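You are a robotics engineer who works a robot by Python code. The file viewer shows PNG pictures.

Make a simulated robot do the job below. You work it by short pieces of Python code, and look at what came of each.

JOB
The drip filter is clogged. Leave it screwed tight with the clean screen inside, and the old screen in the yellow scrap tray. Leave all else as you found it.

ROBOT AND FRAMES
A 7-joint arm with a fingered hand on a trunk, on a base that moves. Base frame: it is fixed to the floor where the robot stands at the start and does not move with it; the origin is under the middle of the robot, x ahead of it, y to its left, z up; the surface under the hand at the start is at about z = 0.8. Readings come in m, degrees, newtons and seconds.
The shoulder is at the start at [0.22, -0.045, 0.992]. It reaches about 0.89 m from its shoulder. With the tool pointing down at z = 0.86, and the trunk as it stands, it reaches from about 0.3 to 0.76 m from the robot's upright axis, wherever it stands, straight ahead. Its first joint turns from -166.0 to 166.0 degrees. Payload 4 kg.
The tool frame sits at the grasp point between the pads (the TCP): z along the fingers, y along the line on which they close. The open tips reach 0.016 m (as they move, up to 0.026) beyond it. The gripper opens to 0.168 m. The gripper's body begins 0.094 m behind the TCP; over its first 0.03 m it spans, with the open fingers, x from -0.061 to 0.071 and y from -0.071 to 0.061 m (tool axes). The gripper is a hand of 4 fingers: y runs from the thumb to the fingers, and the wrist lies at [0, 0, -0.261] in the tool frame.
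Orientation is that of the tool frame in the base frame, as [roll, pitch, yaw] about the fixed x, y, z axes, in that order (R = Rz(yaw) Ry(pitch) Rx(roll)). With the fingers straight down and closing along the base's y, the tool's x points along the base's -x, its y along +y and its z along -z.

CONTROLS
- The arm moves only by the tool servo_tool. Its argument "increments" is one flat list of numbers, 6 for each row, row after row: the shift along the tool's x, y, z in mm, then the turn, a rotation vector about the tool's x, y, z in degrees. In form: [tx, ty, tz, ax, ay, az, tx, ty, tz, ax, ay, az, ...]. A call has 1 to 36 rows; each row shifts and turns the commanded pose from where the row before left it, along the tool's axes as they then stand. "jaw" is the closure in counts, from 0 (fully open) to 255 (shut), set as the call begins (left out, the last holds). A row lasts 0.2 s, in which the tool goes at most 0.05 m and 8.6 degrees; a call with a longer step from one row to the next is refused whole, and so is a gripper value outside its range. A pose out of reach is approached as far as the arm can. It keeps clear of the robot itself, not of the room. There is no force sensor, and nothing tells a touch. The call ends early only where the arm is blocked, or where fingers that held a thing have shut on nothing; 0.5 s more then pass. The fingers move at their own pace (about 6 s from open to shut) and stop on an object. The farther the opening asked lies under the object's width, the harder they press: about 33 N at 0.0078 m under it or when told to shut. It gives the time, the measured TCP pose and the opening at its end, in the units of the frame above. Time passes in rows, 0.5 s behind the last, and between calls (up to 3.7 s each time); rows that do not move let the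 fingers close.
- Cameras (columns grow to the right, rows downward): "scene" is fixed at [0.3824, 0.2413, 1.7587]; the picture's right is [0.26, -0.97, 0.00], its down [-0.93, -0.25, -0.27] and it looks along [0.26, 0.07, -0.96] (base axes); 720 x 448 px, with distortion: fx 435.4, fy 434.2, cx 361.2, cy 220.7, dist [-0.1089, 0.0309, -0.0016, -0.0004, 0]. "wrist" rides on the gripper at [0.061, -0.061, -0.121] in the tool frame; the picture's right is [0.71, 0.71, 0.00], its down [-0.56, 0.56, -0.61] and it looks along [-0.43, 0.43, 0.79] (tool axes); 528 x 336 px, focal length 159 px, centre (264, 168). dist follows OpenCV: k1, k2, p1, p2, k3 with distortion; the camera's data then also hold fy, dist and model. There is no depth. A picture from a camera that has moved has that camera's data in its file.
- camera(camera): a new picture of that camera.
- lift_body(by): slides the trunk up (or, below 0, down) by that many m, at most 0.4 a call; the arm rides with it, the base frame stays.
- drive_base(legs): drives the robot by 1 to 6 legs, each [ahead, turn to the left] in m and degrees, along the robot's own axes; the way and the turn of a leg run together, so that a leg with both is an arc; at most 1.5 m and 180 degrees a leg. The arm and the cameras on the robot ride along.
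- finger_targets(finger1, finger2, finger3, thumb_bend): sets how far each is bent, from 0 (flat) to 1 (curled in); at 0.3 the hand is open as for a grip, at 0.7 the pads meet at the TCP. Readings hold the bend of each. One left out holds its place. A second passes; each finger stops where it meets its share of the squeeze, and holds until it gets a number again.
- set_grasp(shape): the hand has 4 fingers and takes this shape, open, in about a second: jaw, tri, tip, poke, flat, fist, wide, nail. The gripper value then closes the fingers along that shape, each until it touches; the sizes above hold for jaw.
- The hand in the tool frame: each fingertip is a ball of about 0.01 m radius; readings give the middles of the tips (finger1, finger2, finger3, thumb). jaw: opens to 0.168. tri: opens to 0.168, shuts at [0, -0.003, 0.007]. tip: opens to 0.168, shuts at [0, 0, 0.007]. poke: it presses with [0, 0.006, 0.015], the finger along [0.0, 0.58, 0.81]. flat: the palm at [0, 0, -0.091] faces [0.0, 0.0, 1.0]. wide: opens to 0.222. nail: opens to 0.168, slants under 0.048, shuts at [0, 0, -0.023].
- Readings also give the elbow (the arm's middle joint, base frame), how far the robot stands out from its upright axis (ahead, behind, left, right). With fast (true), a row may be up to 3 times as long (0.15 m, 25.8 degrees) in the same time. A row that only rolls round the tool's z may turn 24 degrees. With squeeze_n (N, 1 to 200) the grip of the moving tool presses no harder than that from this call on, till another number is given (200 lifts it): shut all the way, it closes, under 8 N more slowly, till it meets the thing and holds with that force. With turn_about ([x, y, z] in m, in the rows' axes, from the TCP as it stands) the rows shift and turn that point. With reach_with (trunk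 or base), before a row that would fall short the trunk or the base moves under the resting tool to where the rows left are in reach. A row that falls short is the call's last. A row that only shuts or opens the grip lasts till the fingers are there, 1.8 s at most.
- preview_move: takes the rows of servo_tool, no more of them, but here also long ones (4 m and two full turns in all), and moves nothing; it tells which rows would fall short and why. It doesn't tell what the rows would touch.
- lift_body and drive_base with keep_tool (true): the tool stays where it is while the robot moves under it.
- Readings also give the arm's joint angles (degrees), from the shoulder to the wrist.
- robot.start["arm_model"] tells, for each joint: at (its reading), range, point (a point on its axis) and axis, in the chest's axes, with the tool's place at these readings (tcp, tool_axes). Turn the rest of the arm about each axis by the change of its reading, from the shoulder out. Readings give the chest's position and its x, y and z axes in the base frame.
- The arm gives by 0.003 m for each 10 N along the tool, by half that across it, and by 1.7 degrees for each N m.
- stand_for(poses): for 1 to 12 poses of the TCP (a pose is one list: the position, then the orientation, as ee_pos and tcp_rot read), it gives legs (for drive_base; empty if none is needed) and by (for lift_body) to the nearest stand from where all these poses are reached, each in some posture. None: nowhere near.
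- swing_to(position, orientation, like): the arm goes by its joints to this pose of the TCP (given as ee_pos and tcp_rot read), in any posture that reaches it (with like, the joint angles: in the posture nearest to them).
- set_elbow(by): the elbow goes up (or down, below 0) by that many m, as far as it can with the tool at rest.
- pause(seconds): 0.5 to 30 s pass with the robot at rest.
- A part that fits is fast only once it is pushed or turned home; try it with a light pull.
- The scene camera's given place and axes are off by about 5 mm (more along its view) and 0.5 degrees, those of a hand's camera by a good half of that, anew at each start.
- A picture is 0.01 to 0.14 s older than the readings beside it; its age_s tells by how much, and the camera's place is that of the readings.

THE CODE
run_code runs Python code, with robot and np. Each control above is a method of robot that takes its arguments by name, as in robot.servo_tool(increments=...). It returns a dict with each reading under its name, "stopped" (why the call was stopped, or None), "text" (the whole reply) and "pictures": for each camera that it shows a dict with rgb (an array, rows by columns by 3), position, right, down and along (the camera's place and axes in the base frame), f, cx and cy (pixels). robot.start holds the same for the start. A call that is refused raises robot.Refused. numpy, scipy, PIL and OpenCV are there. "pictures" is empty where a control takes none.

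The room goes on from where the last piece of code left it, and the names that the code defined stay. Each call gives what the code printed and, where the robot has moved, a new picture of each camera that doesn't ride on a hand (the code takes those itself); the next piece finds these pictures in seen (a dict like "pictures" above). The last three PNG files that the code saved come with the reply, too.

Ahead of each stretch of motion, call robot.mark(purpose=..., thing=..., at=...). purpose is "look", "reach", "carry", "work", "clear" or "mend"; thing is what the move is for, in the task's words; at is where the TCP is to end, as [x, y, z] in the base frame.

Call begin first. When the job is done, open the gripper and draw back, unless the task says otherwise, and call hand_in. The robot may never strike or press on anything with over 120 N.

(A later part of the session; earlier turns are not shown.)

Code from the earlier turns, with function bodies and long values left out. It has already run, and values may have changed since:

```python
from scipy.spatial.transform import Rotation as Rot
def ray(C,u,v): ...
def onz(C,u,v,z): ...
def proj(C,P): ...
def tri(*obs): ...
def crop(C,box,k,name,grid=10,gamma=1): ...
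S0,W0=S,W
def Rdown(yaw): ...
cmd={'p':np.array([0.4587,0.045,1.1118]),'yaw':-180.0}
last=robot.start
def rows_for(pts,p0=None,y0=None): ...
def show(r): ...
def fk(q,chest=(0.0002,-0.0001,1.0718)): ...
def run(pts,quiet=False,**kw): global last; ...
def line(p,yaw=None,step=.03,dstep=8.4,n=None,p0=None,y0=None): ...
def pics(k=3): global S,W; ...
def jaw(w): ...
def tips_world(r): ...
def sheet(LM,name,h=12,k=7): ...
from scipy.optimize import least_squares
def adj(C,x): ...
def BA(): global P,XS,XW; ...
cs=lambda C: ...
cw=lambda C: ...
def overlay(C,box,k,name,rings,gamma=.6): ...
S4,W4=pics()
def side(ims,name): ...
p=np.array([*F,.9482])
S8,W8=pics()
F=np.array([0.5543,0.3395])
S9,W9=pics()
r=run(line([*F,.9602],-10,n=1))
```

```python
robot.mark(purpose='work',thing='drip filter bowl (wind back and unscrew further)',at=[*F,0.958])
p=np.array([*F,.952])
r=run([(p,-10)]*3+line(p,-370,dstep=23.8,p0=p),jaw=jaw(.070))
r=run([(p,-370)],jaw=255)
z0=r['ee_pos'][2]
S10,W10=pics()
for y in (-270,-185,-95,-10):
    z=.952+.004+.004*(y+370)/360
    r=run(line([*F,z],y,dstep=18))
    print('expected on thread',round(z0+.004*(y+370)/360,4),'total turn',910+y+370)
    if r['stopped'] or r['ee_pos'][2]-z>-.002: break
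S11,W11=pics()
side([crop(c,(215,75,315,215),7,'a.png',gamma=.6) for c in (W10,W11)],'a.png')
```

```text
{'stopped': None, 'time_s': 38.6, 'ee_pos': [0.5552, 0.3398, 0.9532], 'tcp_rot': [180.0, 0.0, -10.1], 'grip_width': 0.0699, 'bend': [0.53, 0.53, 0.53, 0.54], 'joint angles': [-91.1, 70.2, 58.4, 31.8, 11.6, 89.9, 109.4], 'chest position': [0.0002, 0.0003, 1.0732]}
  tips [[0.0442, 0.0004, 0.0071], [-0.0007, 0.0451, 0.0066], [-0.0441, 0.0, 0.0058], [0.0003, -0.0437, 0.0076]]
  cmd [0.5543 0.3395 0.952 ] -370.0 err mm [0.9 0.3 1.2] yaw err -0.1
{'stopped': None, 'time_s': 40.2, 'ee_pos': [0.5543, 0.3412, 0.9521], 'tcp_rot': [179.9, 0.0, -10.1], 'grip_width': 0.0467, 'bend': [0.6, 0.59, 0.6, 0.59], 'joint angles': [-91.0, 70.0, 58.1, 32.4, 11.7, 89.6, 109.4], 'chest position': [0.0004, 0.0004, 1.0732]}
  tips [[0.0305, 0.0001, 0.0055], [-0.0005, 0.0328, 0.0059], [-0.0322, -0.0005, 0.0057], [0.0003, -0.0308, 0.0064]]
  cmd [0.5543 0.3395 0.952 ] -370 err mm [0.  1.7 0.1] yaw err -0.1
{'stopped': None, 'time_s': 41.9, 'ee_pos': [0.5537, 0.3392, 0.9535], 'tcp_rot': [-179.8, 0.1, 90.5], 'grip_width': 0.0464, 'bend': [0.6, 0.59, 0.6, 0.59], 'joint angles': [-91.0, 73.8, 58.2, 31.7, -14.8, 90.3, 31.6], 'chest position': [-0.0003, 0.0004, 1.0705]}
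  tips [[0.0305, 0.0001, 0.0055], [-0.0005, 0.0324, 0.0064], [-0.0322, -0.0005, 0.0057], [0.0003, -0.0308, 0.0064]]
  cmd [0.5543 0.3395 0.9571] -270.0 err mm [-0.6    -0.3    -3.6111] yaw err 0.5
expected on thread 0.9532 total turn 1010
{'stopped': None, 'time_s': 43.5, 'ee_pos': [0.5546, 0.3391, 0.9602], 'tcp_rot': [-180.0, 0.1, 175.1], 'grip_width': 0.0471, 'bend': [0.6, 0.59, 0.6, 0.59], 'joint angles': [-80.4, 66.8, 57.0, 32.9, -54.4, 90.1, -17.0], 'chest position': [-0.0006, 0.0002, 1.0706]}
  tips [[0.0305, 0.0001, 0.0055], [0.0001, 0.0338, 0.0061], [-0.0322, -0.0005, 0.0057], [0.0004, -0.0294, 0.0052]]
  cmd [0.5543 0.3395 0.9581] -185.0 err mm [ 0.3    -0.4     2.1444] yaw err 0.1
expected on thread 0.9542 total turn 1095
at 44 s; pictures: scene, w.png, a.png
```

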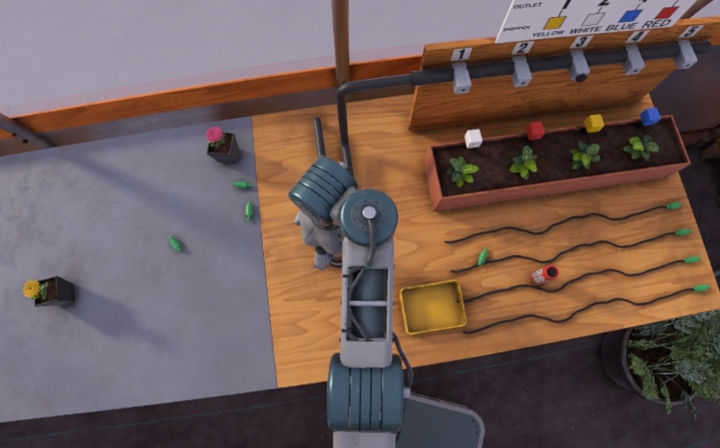

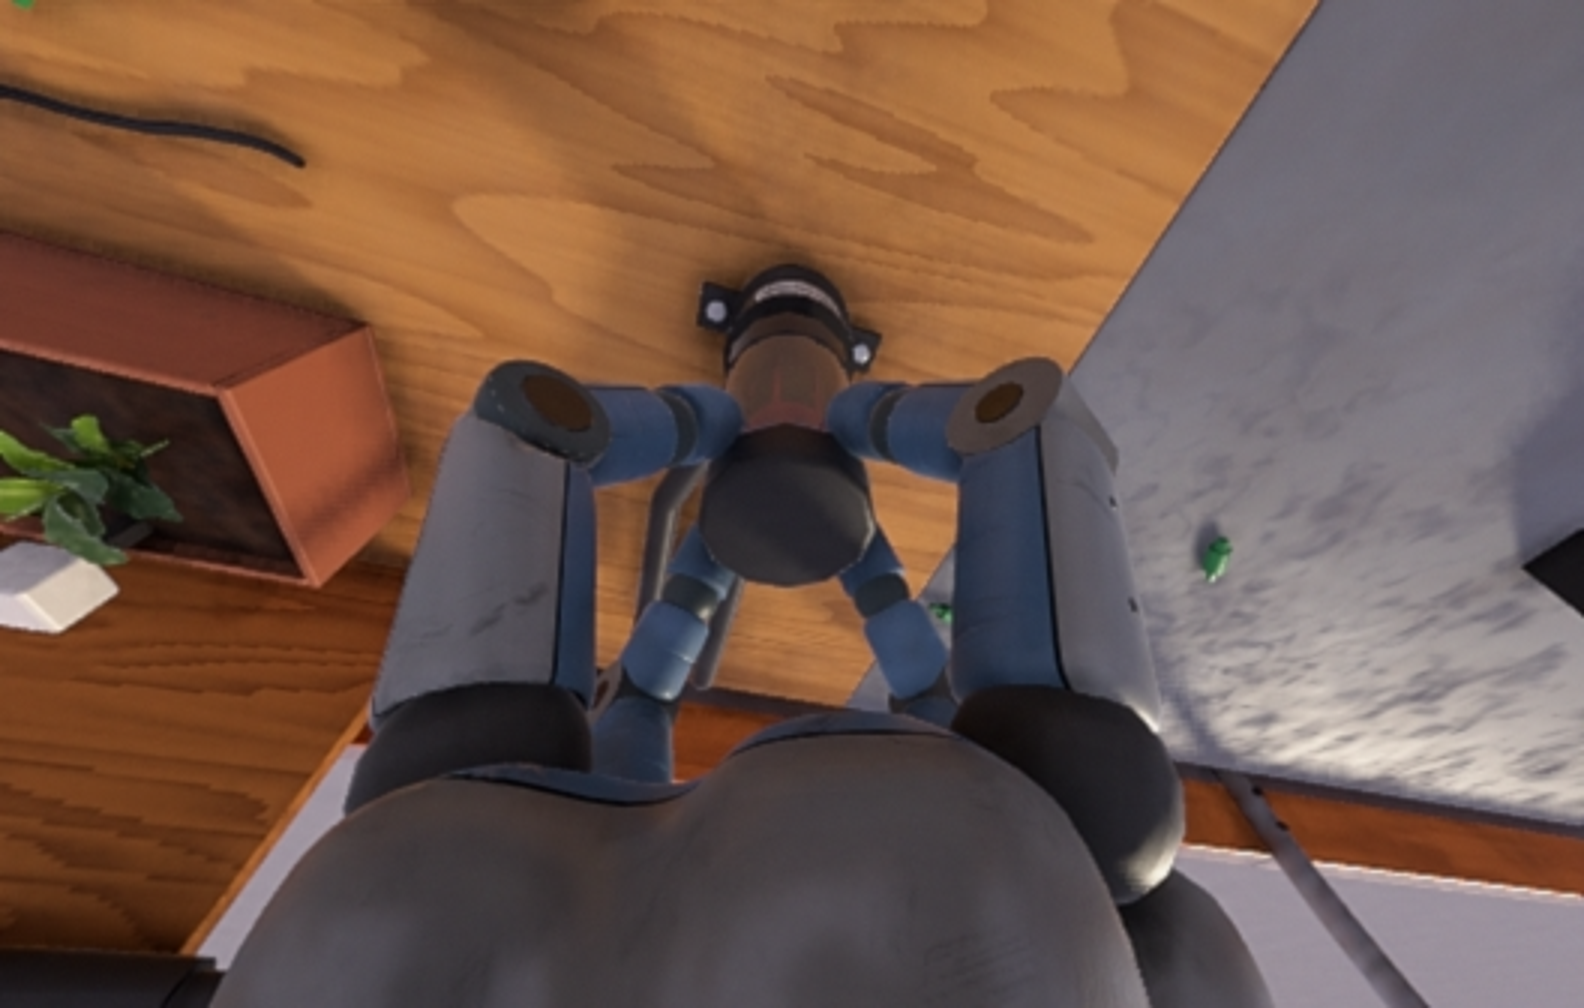

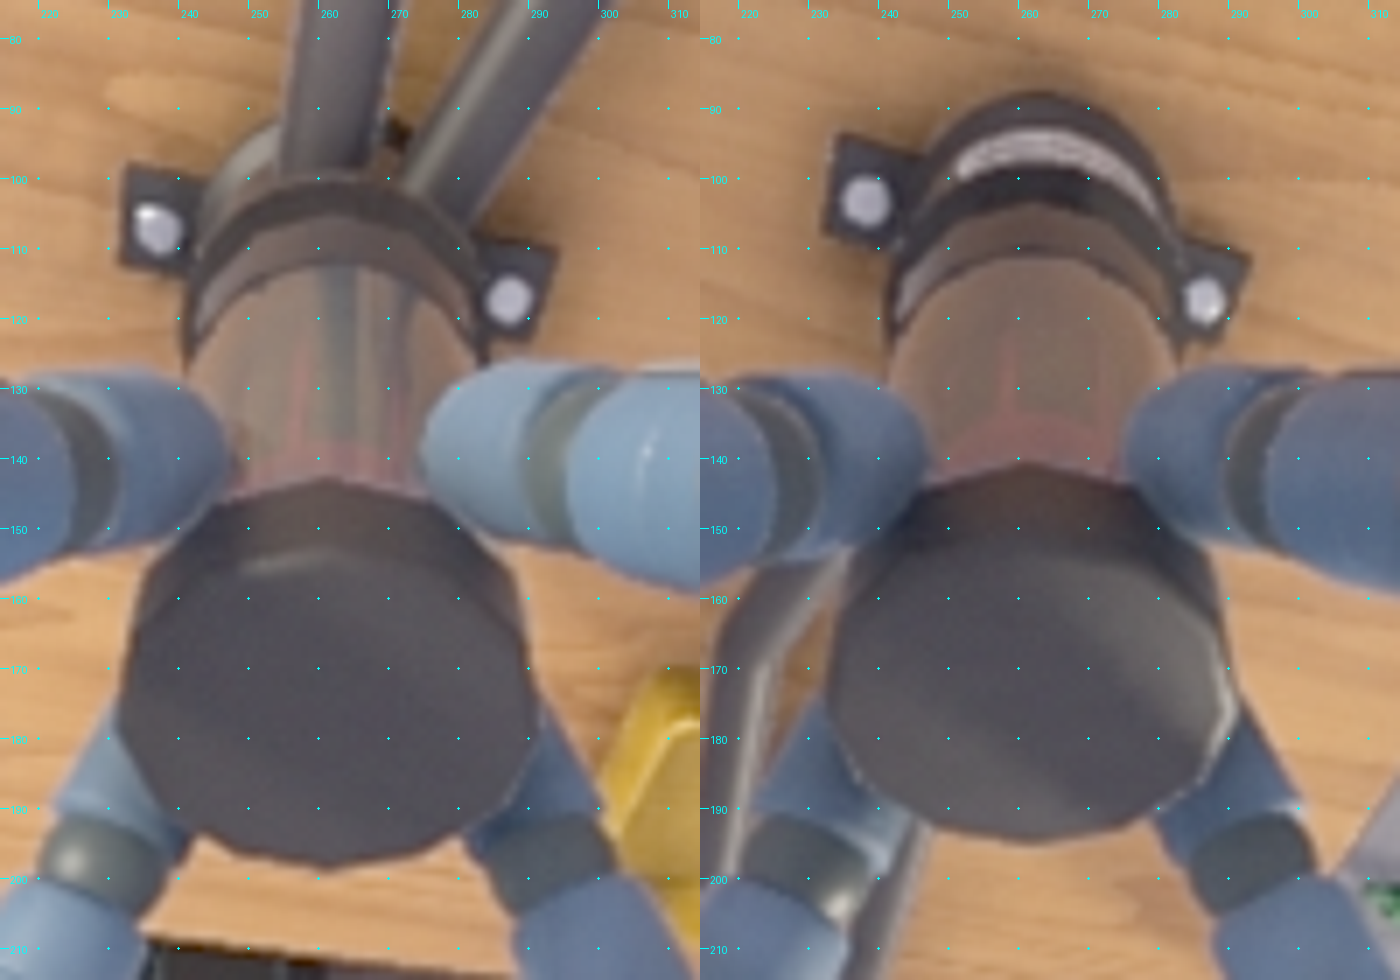

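```python
from scipy.ndimage import map_coordinates
def toolcam(C,r):
    R=Rot.from_euler('xyz',r['tcp_rot'],degrees=True).inv();D=cw(C)
    D['position']=R.apply(D['position']-r['ee_pos'])
    for k in('right','down','along'):D[k]=R.apply(D[k])
    return D
TC=toolcam(W11,last);print(TC['position'],TC['along'])
def topfit(l,r_,far,near):
    # vertices: left,right,far of top; near vertex at band bottom
    def pts(x):
        e=np.array([1,1,0])/2**.5;f=np.array([-1,1,0])/2**.5;c=x[:3];R=.0255
        return proj(TC,np.array([c-R*e,c+R*e,c+R*f,c-R*f+[0,0,x[3]]]))
    s=least_squares(lambda x:np.r_[(pts(x)-np.array([l,r_,far,near])).ravel(),(x[3]-.015)*300],[0,0,-.02,.015]);return s.x,np.abs(s.fun).max()
print('W4',topfit((230.5,179),(292.2,179),(261.3,201.3),(261.5,144)))
print('W8',topfit((231.2,177),(291.7,177),(261.5,199.3),(261.5,143)))
print('W9',topfit((231,177),(291.3,177),(261,198.9),(261.3,142.8)))
print('W10',topfit((231.5,177),(291.5,177),(261.3,198.7),(261.5,142.7)))
print('W11',topfit((232.3,173.3),(290.7,173.3),(261.5,194.9),(261.4,140.7)))
S12,W12=pics()
side([crop(c,(215,75,315,215),7,'a.png',gamma=.6) for c in (W11,W12)],'a.png')
```

```text
[ 0.0635 -0.0587 -0.1152] [-0.431   0.4298  0.7934]
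W4 (array([ 0.0003,  0.0012, -0.0172,  0.0138]), np.float64(0.9794844028207592))
W8 (array([-0.    ,  0.0016, -0.0143,  0.0135]), np.float64(1.0686986608902203))
W9 (array([-0.0005,  0.0016, -0.0137,  0.0138]), np.float64(0.8581916618059324))
W10 (array([-0.0005,  0.002 , -0.0132,  0.0141]), np.float64(0.7923823286108131))
W11 (array([-0.0007,  0.0021, -0.0082,  0.0131]), np.float64(0.7886846632075049))
at 44 s; pictures: w.png, a.png
```

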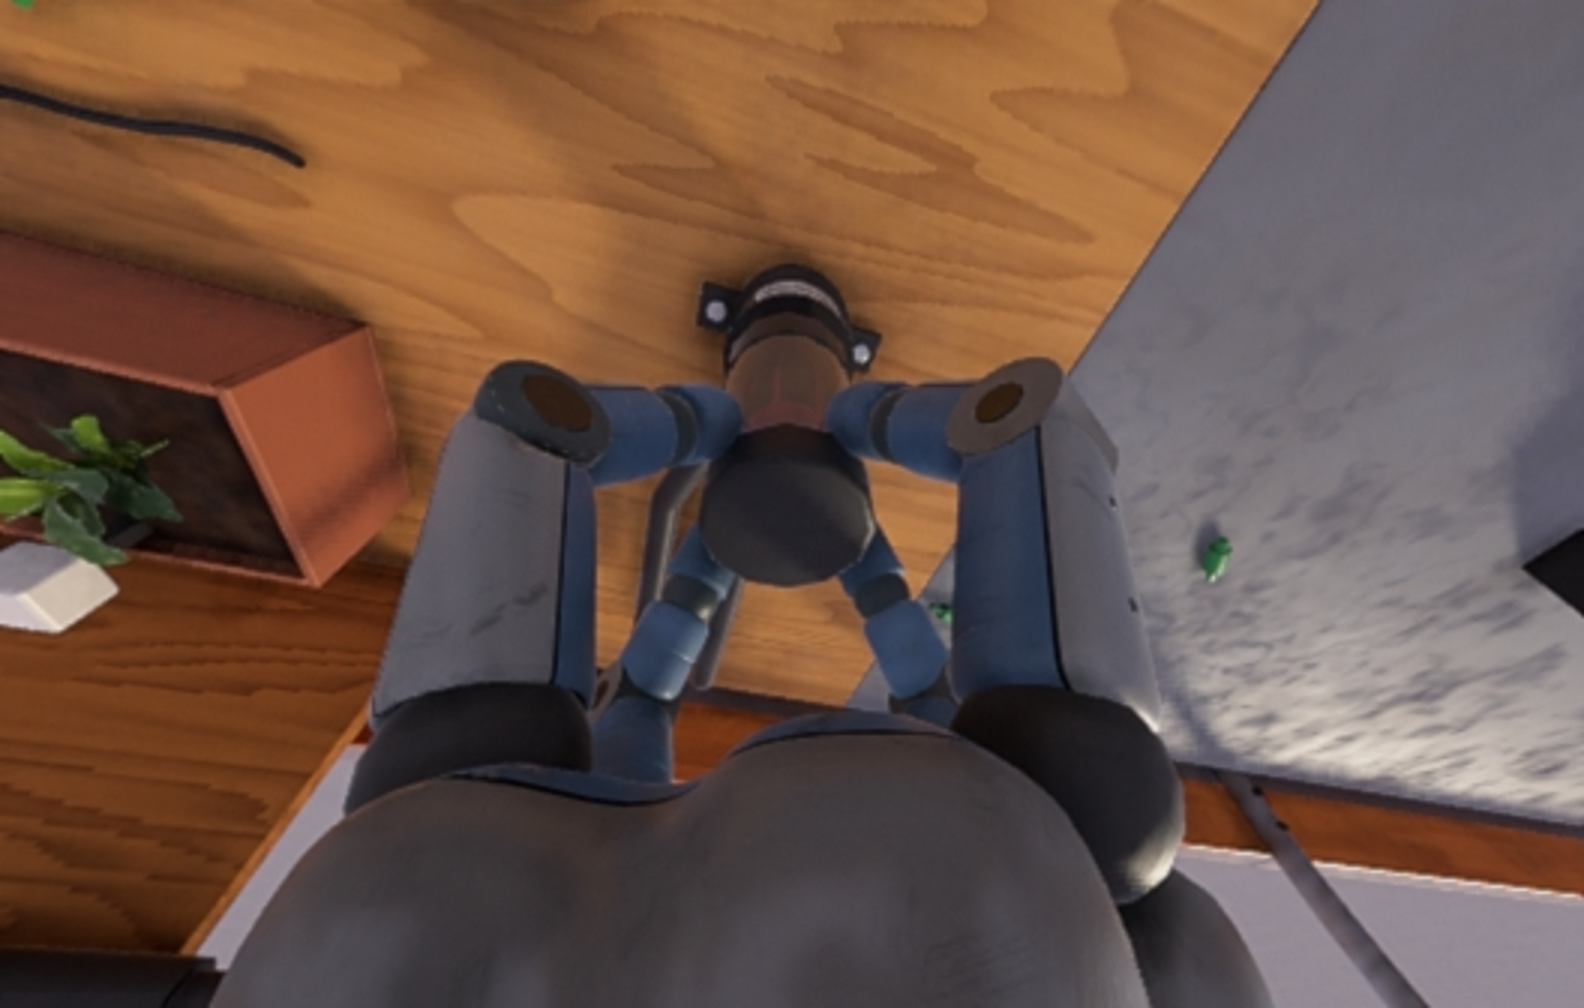

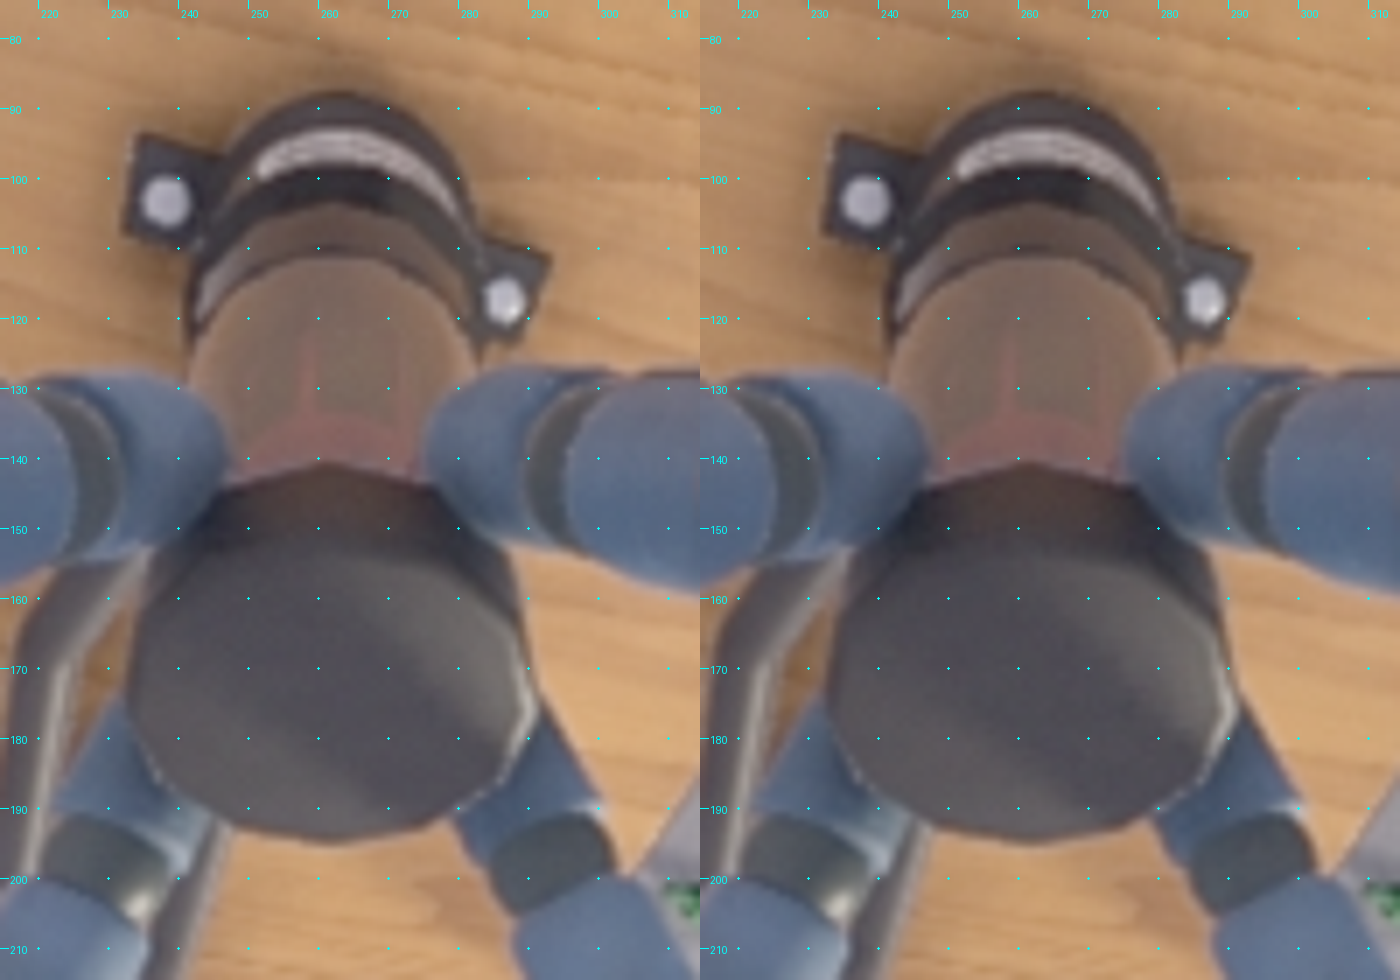

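```python
robot.mark(purpose='carry',thing='drip filter bowl (lift off)',at=[*F,1.07])
r=run(line([*F,.9655],-185,n=3))
S13,W13=pics()
side([crop(c,(215,75,315,215),7,'a.png',gamma=.6) for c in (W11,W13)],'a.png')
```

```text
{'stopped': None, 'time_s': 45.4, 'ee_pos': [0.5531, 0.338, 0.9675], 'tcp_rot': [-180.0, 0.2, 175.1], 'grip_width': 0.0471, 'bend': [0.6, 0.59, 0.6, 0.59], 'joint angles': [-79.7, 66.0, 55.4, 34.3, -54.1, 90.1, -17.2], 'chest position': [-0.0006, 0.0002, 1.0706]}
  tips [[0.0305, 0.0001, 0.0055], [0.0001, 0.0338, 0.0061], [-0.0322, -0.0005, 0.0057], [0.0004, -0.0294, 0.0052]]
  cmd [0.5543 0.3395 0.9655] -185.0 err mm [-1.2 -1.5  2. ] yaw err 0.1
at 45 s; pictures: scene, w.png, a.png
```

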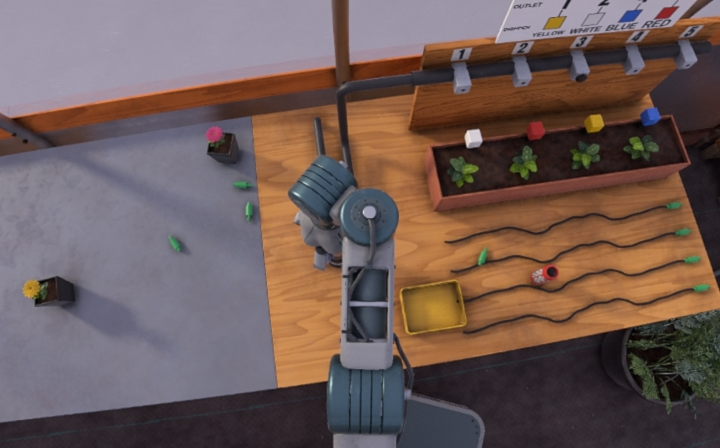

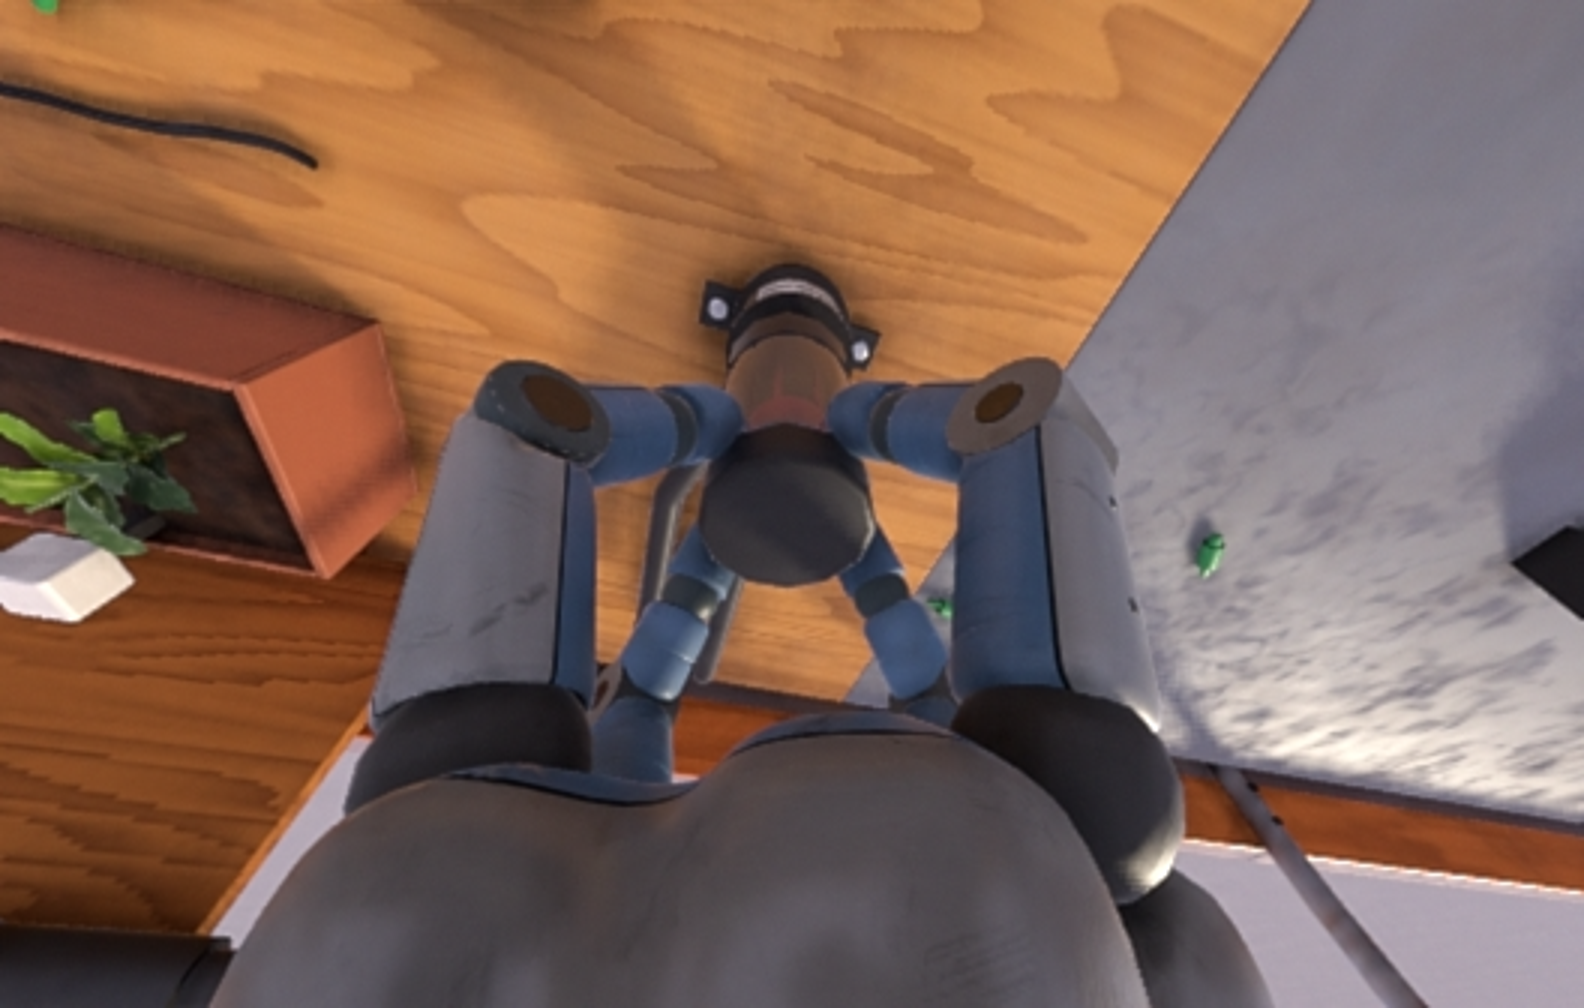

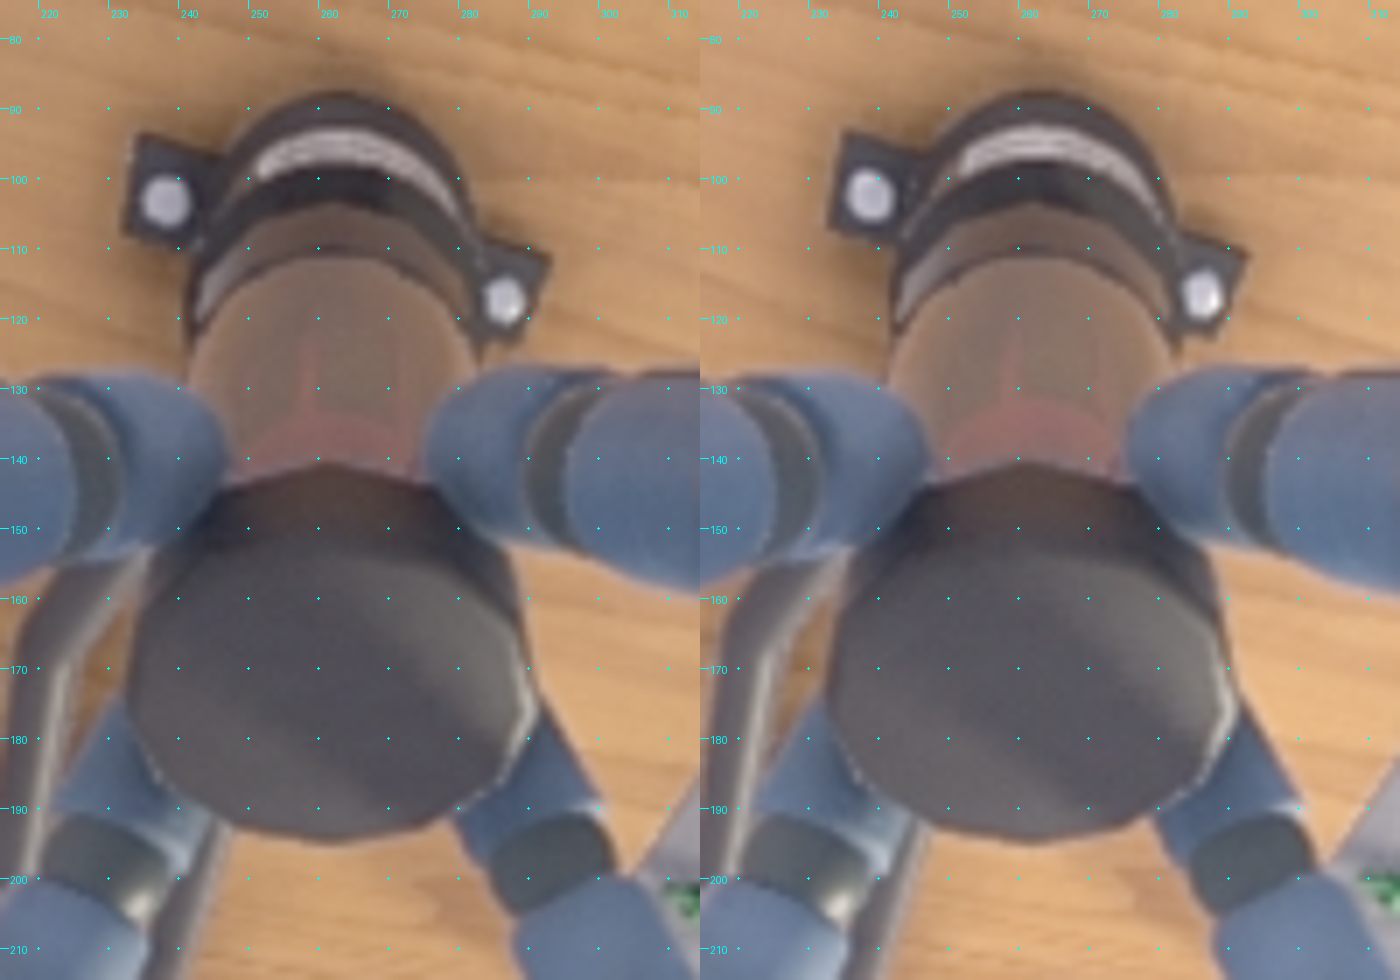

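```python
B=np.array([0.43,0.34])
pts=line([F[0]+.0005,F[1]+.0005,1.085],-185,step=.015)
print(robot.preview_move(increments=rows_for(pts+[([*B,1.085],-185),([*B,.9],-185)]))['text'])
r=run(pts)
S14,W14=pics()
side([crop(c,(215,65,315,205),7,'a.png',gamma=.6) for c in (W13,W14)],'a.png')
```

```text
every row is in reach
fingertips at the last pose, as now bent (base frame): [[0.4, 0.343, 0.895], [0.434, 0.373, 0.895], [0.463, 0.337, 0.895], [0.428, 0.31, 0.895]]
{'stopped': None, 'time_s': 47.6, 'ee_pos': [0.5558, 0.3397, 1.0867], 'tcp_rot': [-180.0, 0.1, 175.1], 'grip_width': 0.0471, 'bend': [0.6, 0.59, 0.6, 0.59], 'joint angles': [-32.8, -2.0, 27.1, 58.5, -2.1, 94.4, -48.1], 'chest position': [-0.0007, 0.0003, 1.0708]}
  tips [[0.0305, 0.0001, 0.0055], [0.0001, 0.0338, 0.0061], [-0.0322, -0.0005, 0.0057], [0.0004, -0.0294, 0.0052]]
  cmd [0.5548 0.34   1.085 ] -185.0 err mm [ 1.  -0.3  1.7] yaw err 0.1
at 48 s; pictures: scene, w.png, a.png
```

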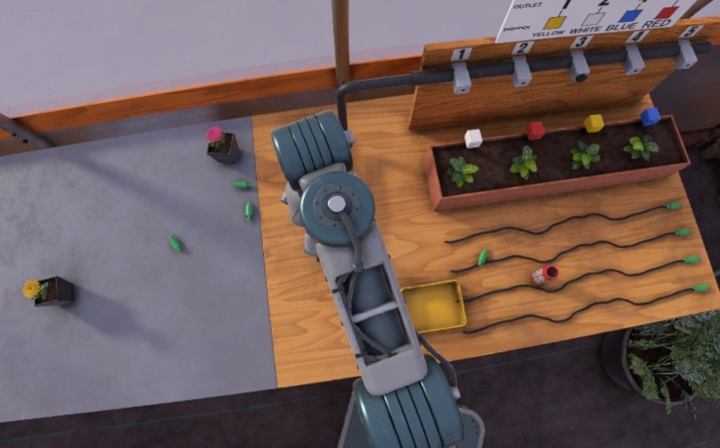

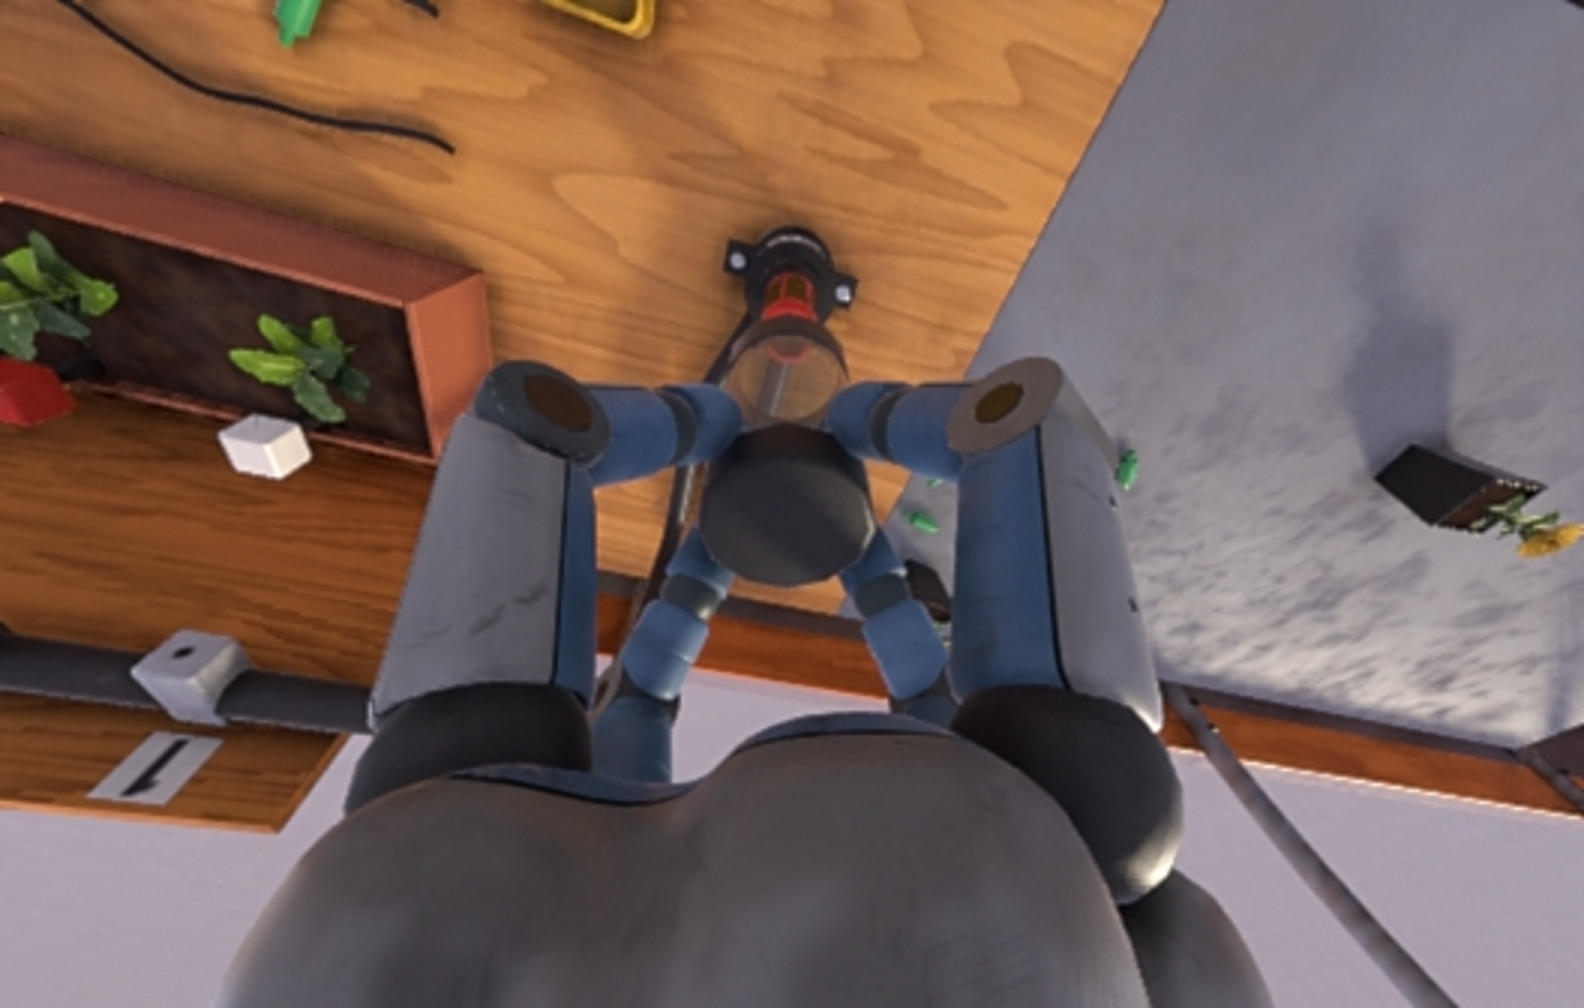

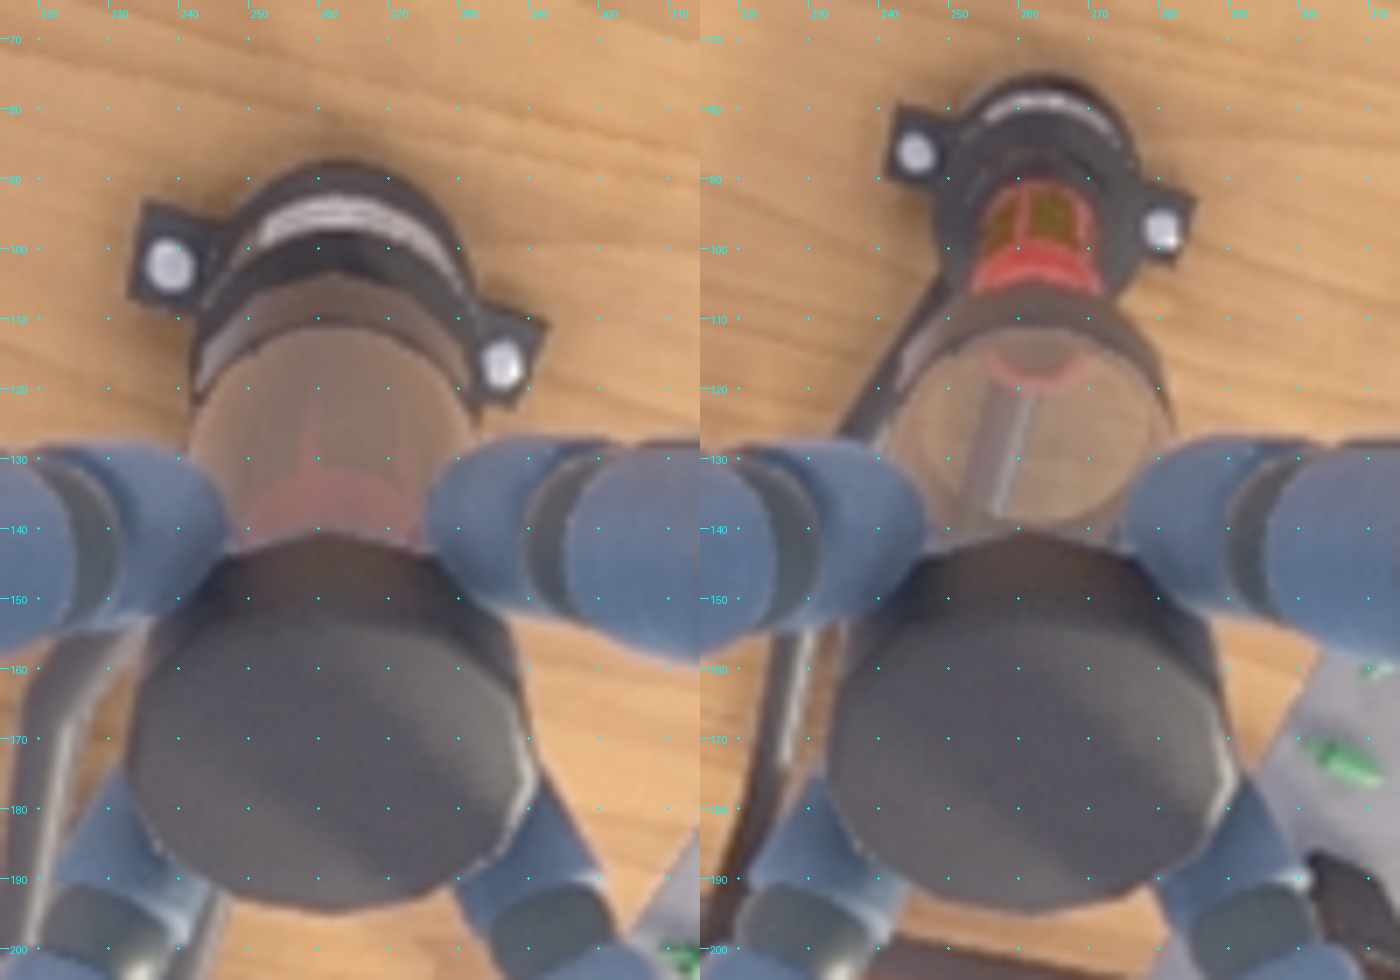

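```python
e=np.array([1,1,0])/2**.5;f=np.array([-1,1,0])/2**.5
for z in (.085,.09,.095,.10,.105,.11,.115):
    c=np.array([-.0007,.002,z]);print(z,proj(TC,np.array([c,c-.0285*f,c+.0225*f,c-.0225*e,c+.0225*e,c-.0285*e,c+.0285*e])).round(1).tolist())
for z in (.85,.86,.92,.93,.94,.95): 
    print(z,proj(cw(W14),np.array([[*F,z],[F[0]+.015*.766,F[1]+.015*.643,z],[F[0]-.015*.766,F[1]-.015*.643,z]])).round(1).tolist())
rg=[(*F,.958,.0253,'lime'),(*F,.868,.0285,'yellow'),(*F,.852,.0285,'red'),(*F,.845,.031,'cyan'),(*F,.80,.031,'white')]
overlay(cw(W4),(230,70,300,150),12,'a.png',rg,gamma=.5);overlay(cw(W0),(283,160,333,210),18,'b.png',rg,gamma=.45)
```

```text
0.085 [[262.3, 129.3], [262.1, 107.4], [262.4, 144.2], [245.5, 129.3], [279.1, 129.2], [241.0, 129.3], [283.6, 129.2]]
0.09 [[262.3, 127.7], [262.2, 106.2], [262.4, 142.5], [245.8, 127.7], [278.9, 127.7], [241.4, 127.7], [283.3, 127.7]]
0.095 [[262.4, 126.3], [262.2, 105.0], [262.5, 140.8], [246.1, 126.3], [278.6, 126.3], [241.8, 126.3], [282.9, 126.2]]
0.1 [[262.4, 124.8], [262.2, 103.8], [262.5, 139.2], [246.4, 124.8], [278.3, 124.8], [242.2, 124.8], [282.6, 124.8]]
0.105 [[262.4, 123.5], [262.3, 102.8], [262.5, 137.7], [246.7, 123.5], [278.1, 123.5], [242.6, 123.5], [282.3, 123.5]]
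0.11 [[262.5, 122.1], [262.3, 101.7], [262.5, 136.2], [247.0, 122.1], [277.9, 122.1], [242.9, 122.2], [282.0, 122.1]]
0.115 [[262.5, 120.9], [262.3, 100.7], [262.6, 134.8], [247.3, 120.9], [277.6, 120.9], [243.3, 120.9], [281.7, 120.9]]
0.85 [[262.6, 97.0], [262.6, 104.4], [262.5, 89.1]]
0.86 [[262.5, 98.3], [262.6, 105.9], [262.5, 90.2]]
0.92 [[262.2, 107.4], [262.3, 116.0], [262.2, 98.3]]
0.93 [[262.2, 109.3], [262.2, 118.0], [262.1, 99.9]]
0.94 [[262.1, 111.3], [262.2, 120.2], [262.0, 101.7]]
0.95 [[262.0, 113.3], [262.1, 122.5], [262.0, 103.5]]
at 48 s; pictures: a.png, b.png
```

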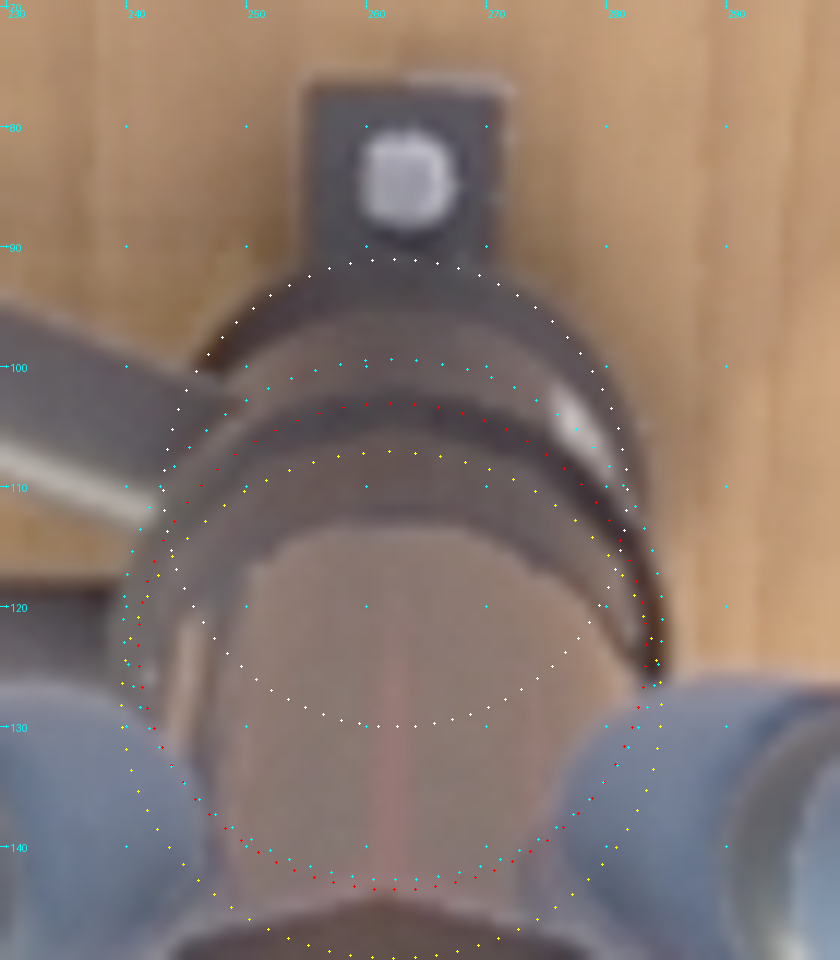

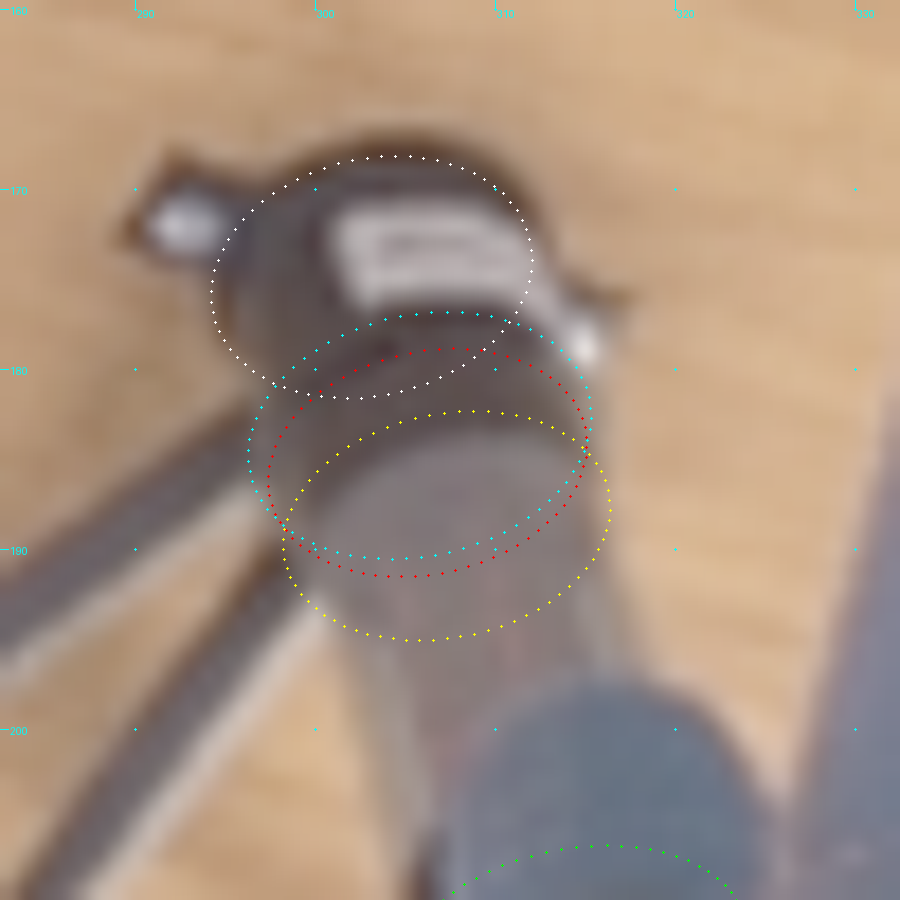

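```python
from scipy.special import comb
def bez(ctrl,yaw=None,step=.03,n=None,ease=True,dstep=8.3):
    C=np.array([cmd['p']]+[np.array(c,float) for c in ctrl]);m=len(C)-1;t=np.linspace(0,1,400)
    X=sum(comb(m,i)*(t**i*(1-t)**(m-i))[:,None]*C[i] for i in range(m+1))
    s=np.r_[0,np.cumsum(np.linalg.norm(np.diff(X,axis=0),axis=1))];y0=cmd['yaw'];yaw=y0 if yaw is None else yaw
    n=n or int(np.ceil(1.3*max(s[-1]/step,abs(yaw-y0)/dstep)))
    u=np.arange(1,n+1)/n
    if ease:u=.5*u+.5*(3*u**2-2*u**3)
    return [(np.array([np.interp(a*s[-1],s,X[:,j]) for j in range(3)]),y0+(yaw-y0)*a) for a in u]
robot.mark(purpose='carry',thing='drip filter bowl (stand it on the bench)',at=[*B,.899])
pts=bez([[*B,1.085],[*B,1.05],[*B,.906]],step=.035)
print([(round(np.linalg.norm(p[:2]-F),3),round(p[2],3)) for p,_ in pts])
r=run(pts)
S15,W15=pics()
e0=r['ee_pos'][2]-cmd['p'][2]
side([crop(c,(215,65,315,205),7,'a.png',gamma=.6) for c in (W14,W15)],'a.png')
```

```text
[(np.float64(0.017), np.float64(1.085)), (np.float64(0.04), np.float64(1.083)), (np.float64(0.068), np.float64(1.078)), (np.float64(0.096), np.float64(1.065)), (np.float64(0.114), np.float64(1.038)), (np.float64(0.121), np.float64(1.006)), (np.float64(0.124), np.float64(0.975)), (np.float64(0.124), np.float64(0.946)), (np.float64(0.124), np.float64(0.923)), (np.float64(0.124), np.float64(0.906))]
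{'stopped': None, 'time_s': 50.2, 'ee_pos': [0.4288, 0.3394, 0.9061], 'tcp_rot': [-180.0, 0.1, 175.1], 'grip_width': 0.0467, 'bend': [0.6, 0.59, 0.6, 0.59], 'joint angles': [-36.7, -9.1, 12.5, 116.5, 0.3, 50.9, -39.5], 'chest position': [-0.0005, 0.0003, 1.0708]}
  tips [[0.0305, 0.0001, 0.0055], [0.0001, 0.0338, 0.0061], [-0.0322, -0.0005, 0.0057], [0.0004, -0.0294, 0.0052]]
  cmd [0.43  0.34  0.906] -185.0 err mm [-1.2 -0.6  0.1] yaw err 0.1
at 50 s; pictures: scene, w.png, a.png
```

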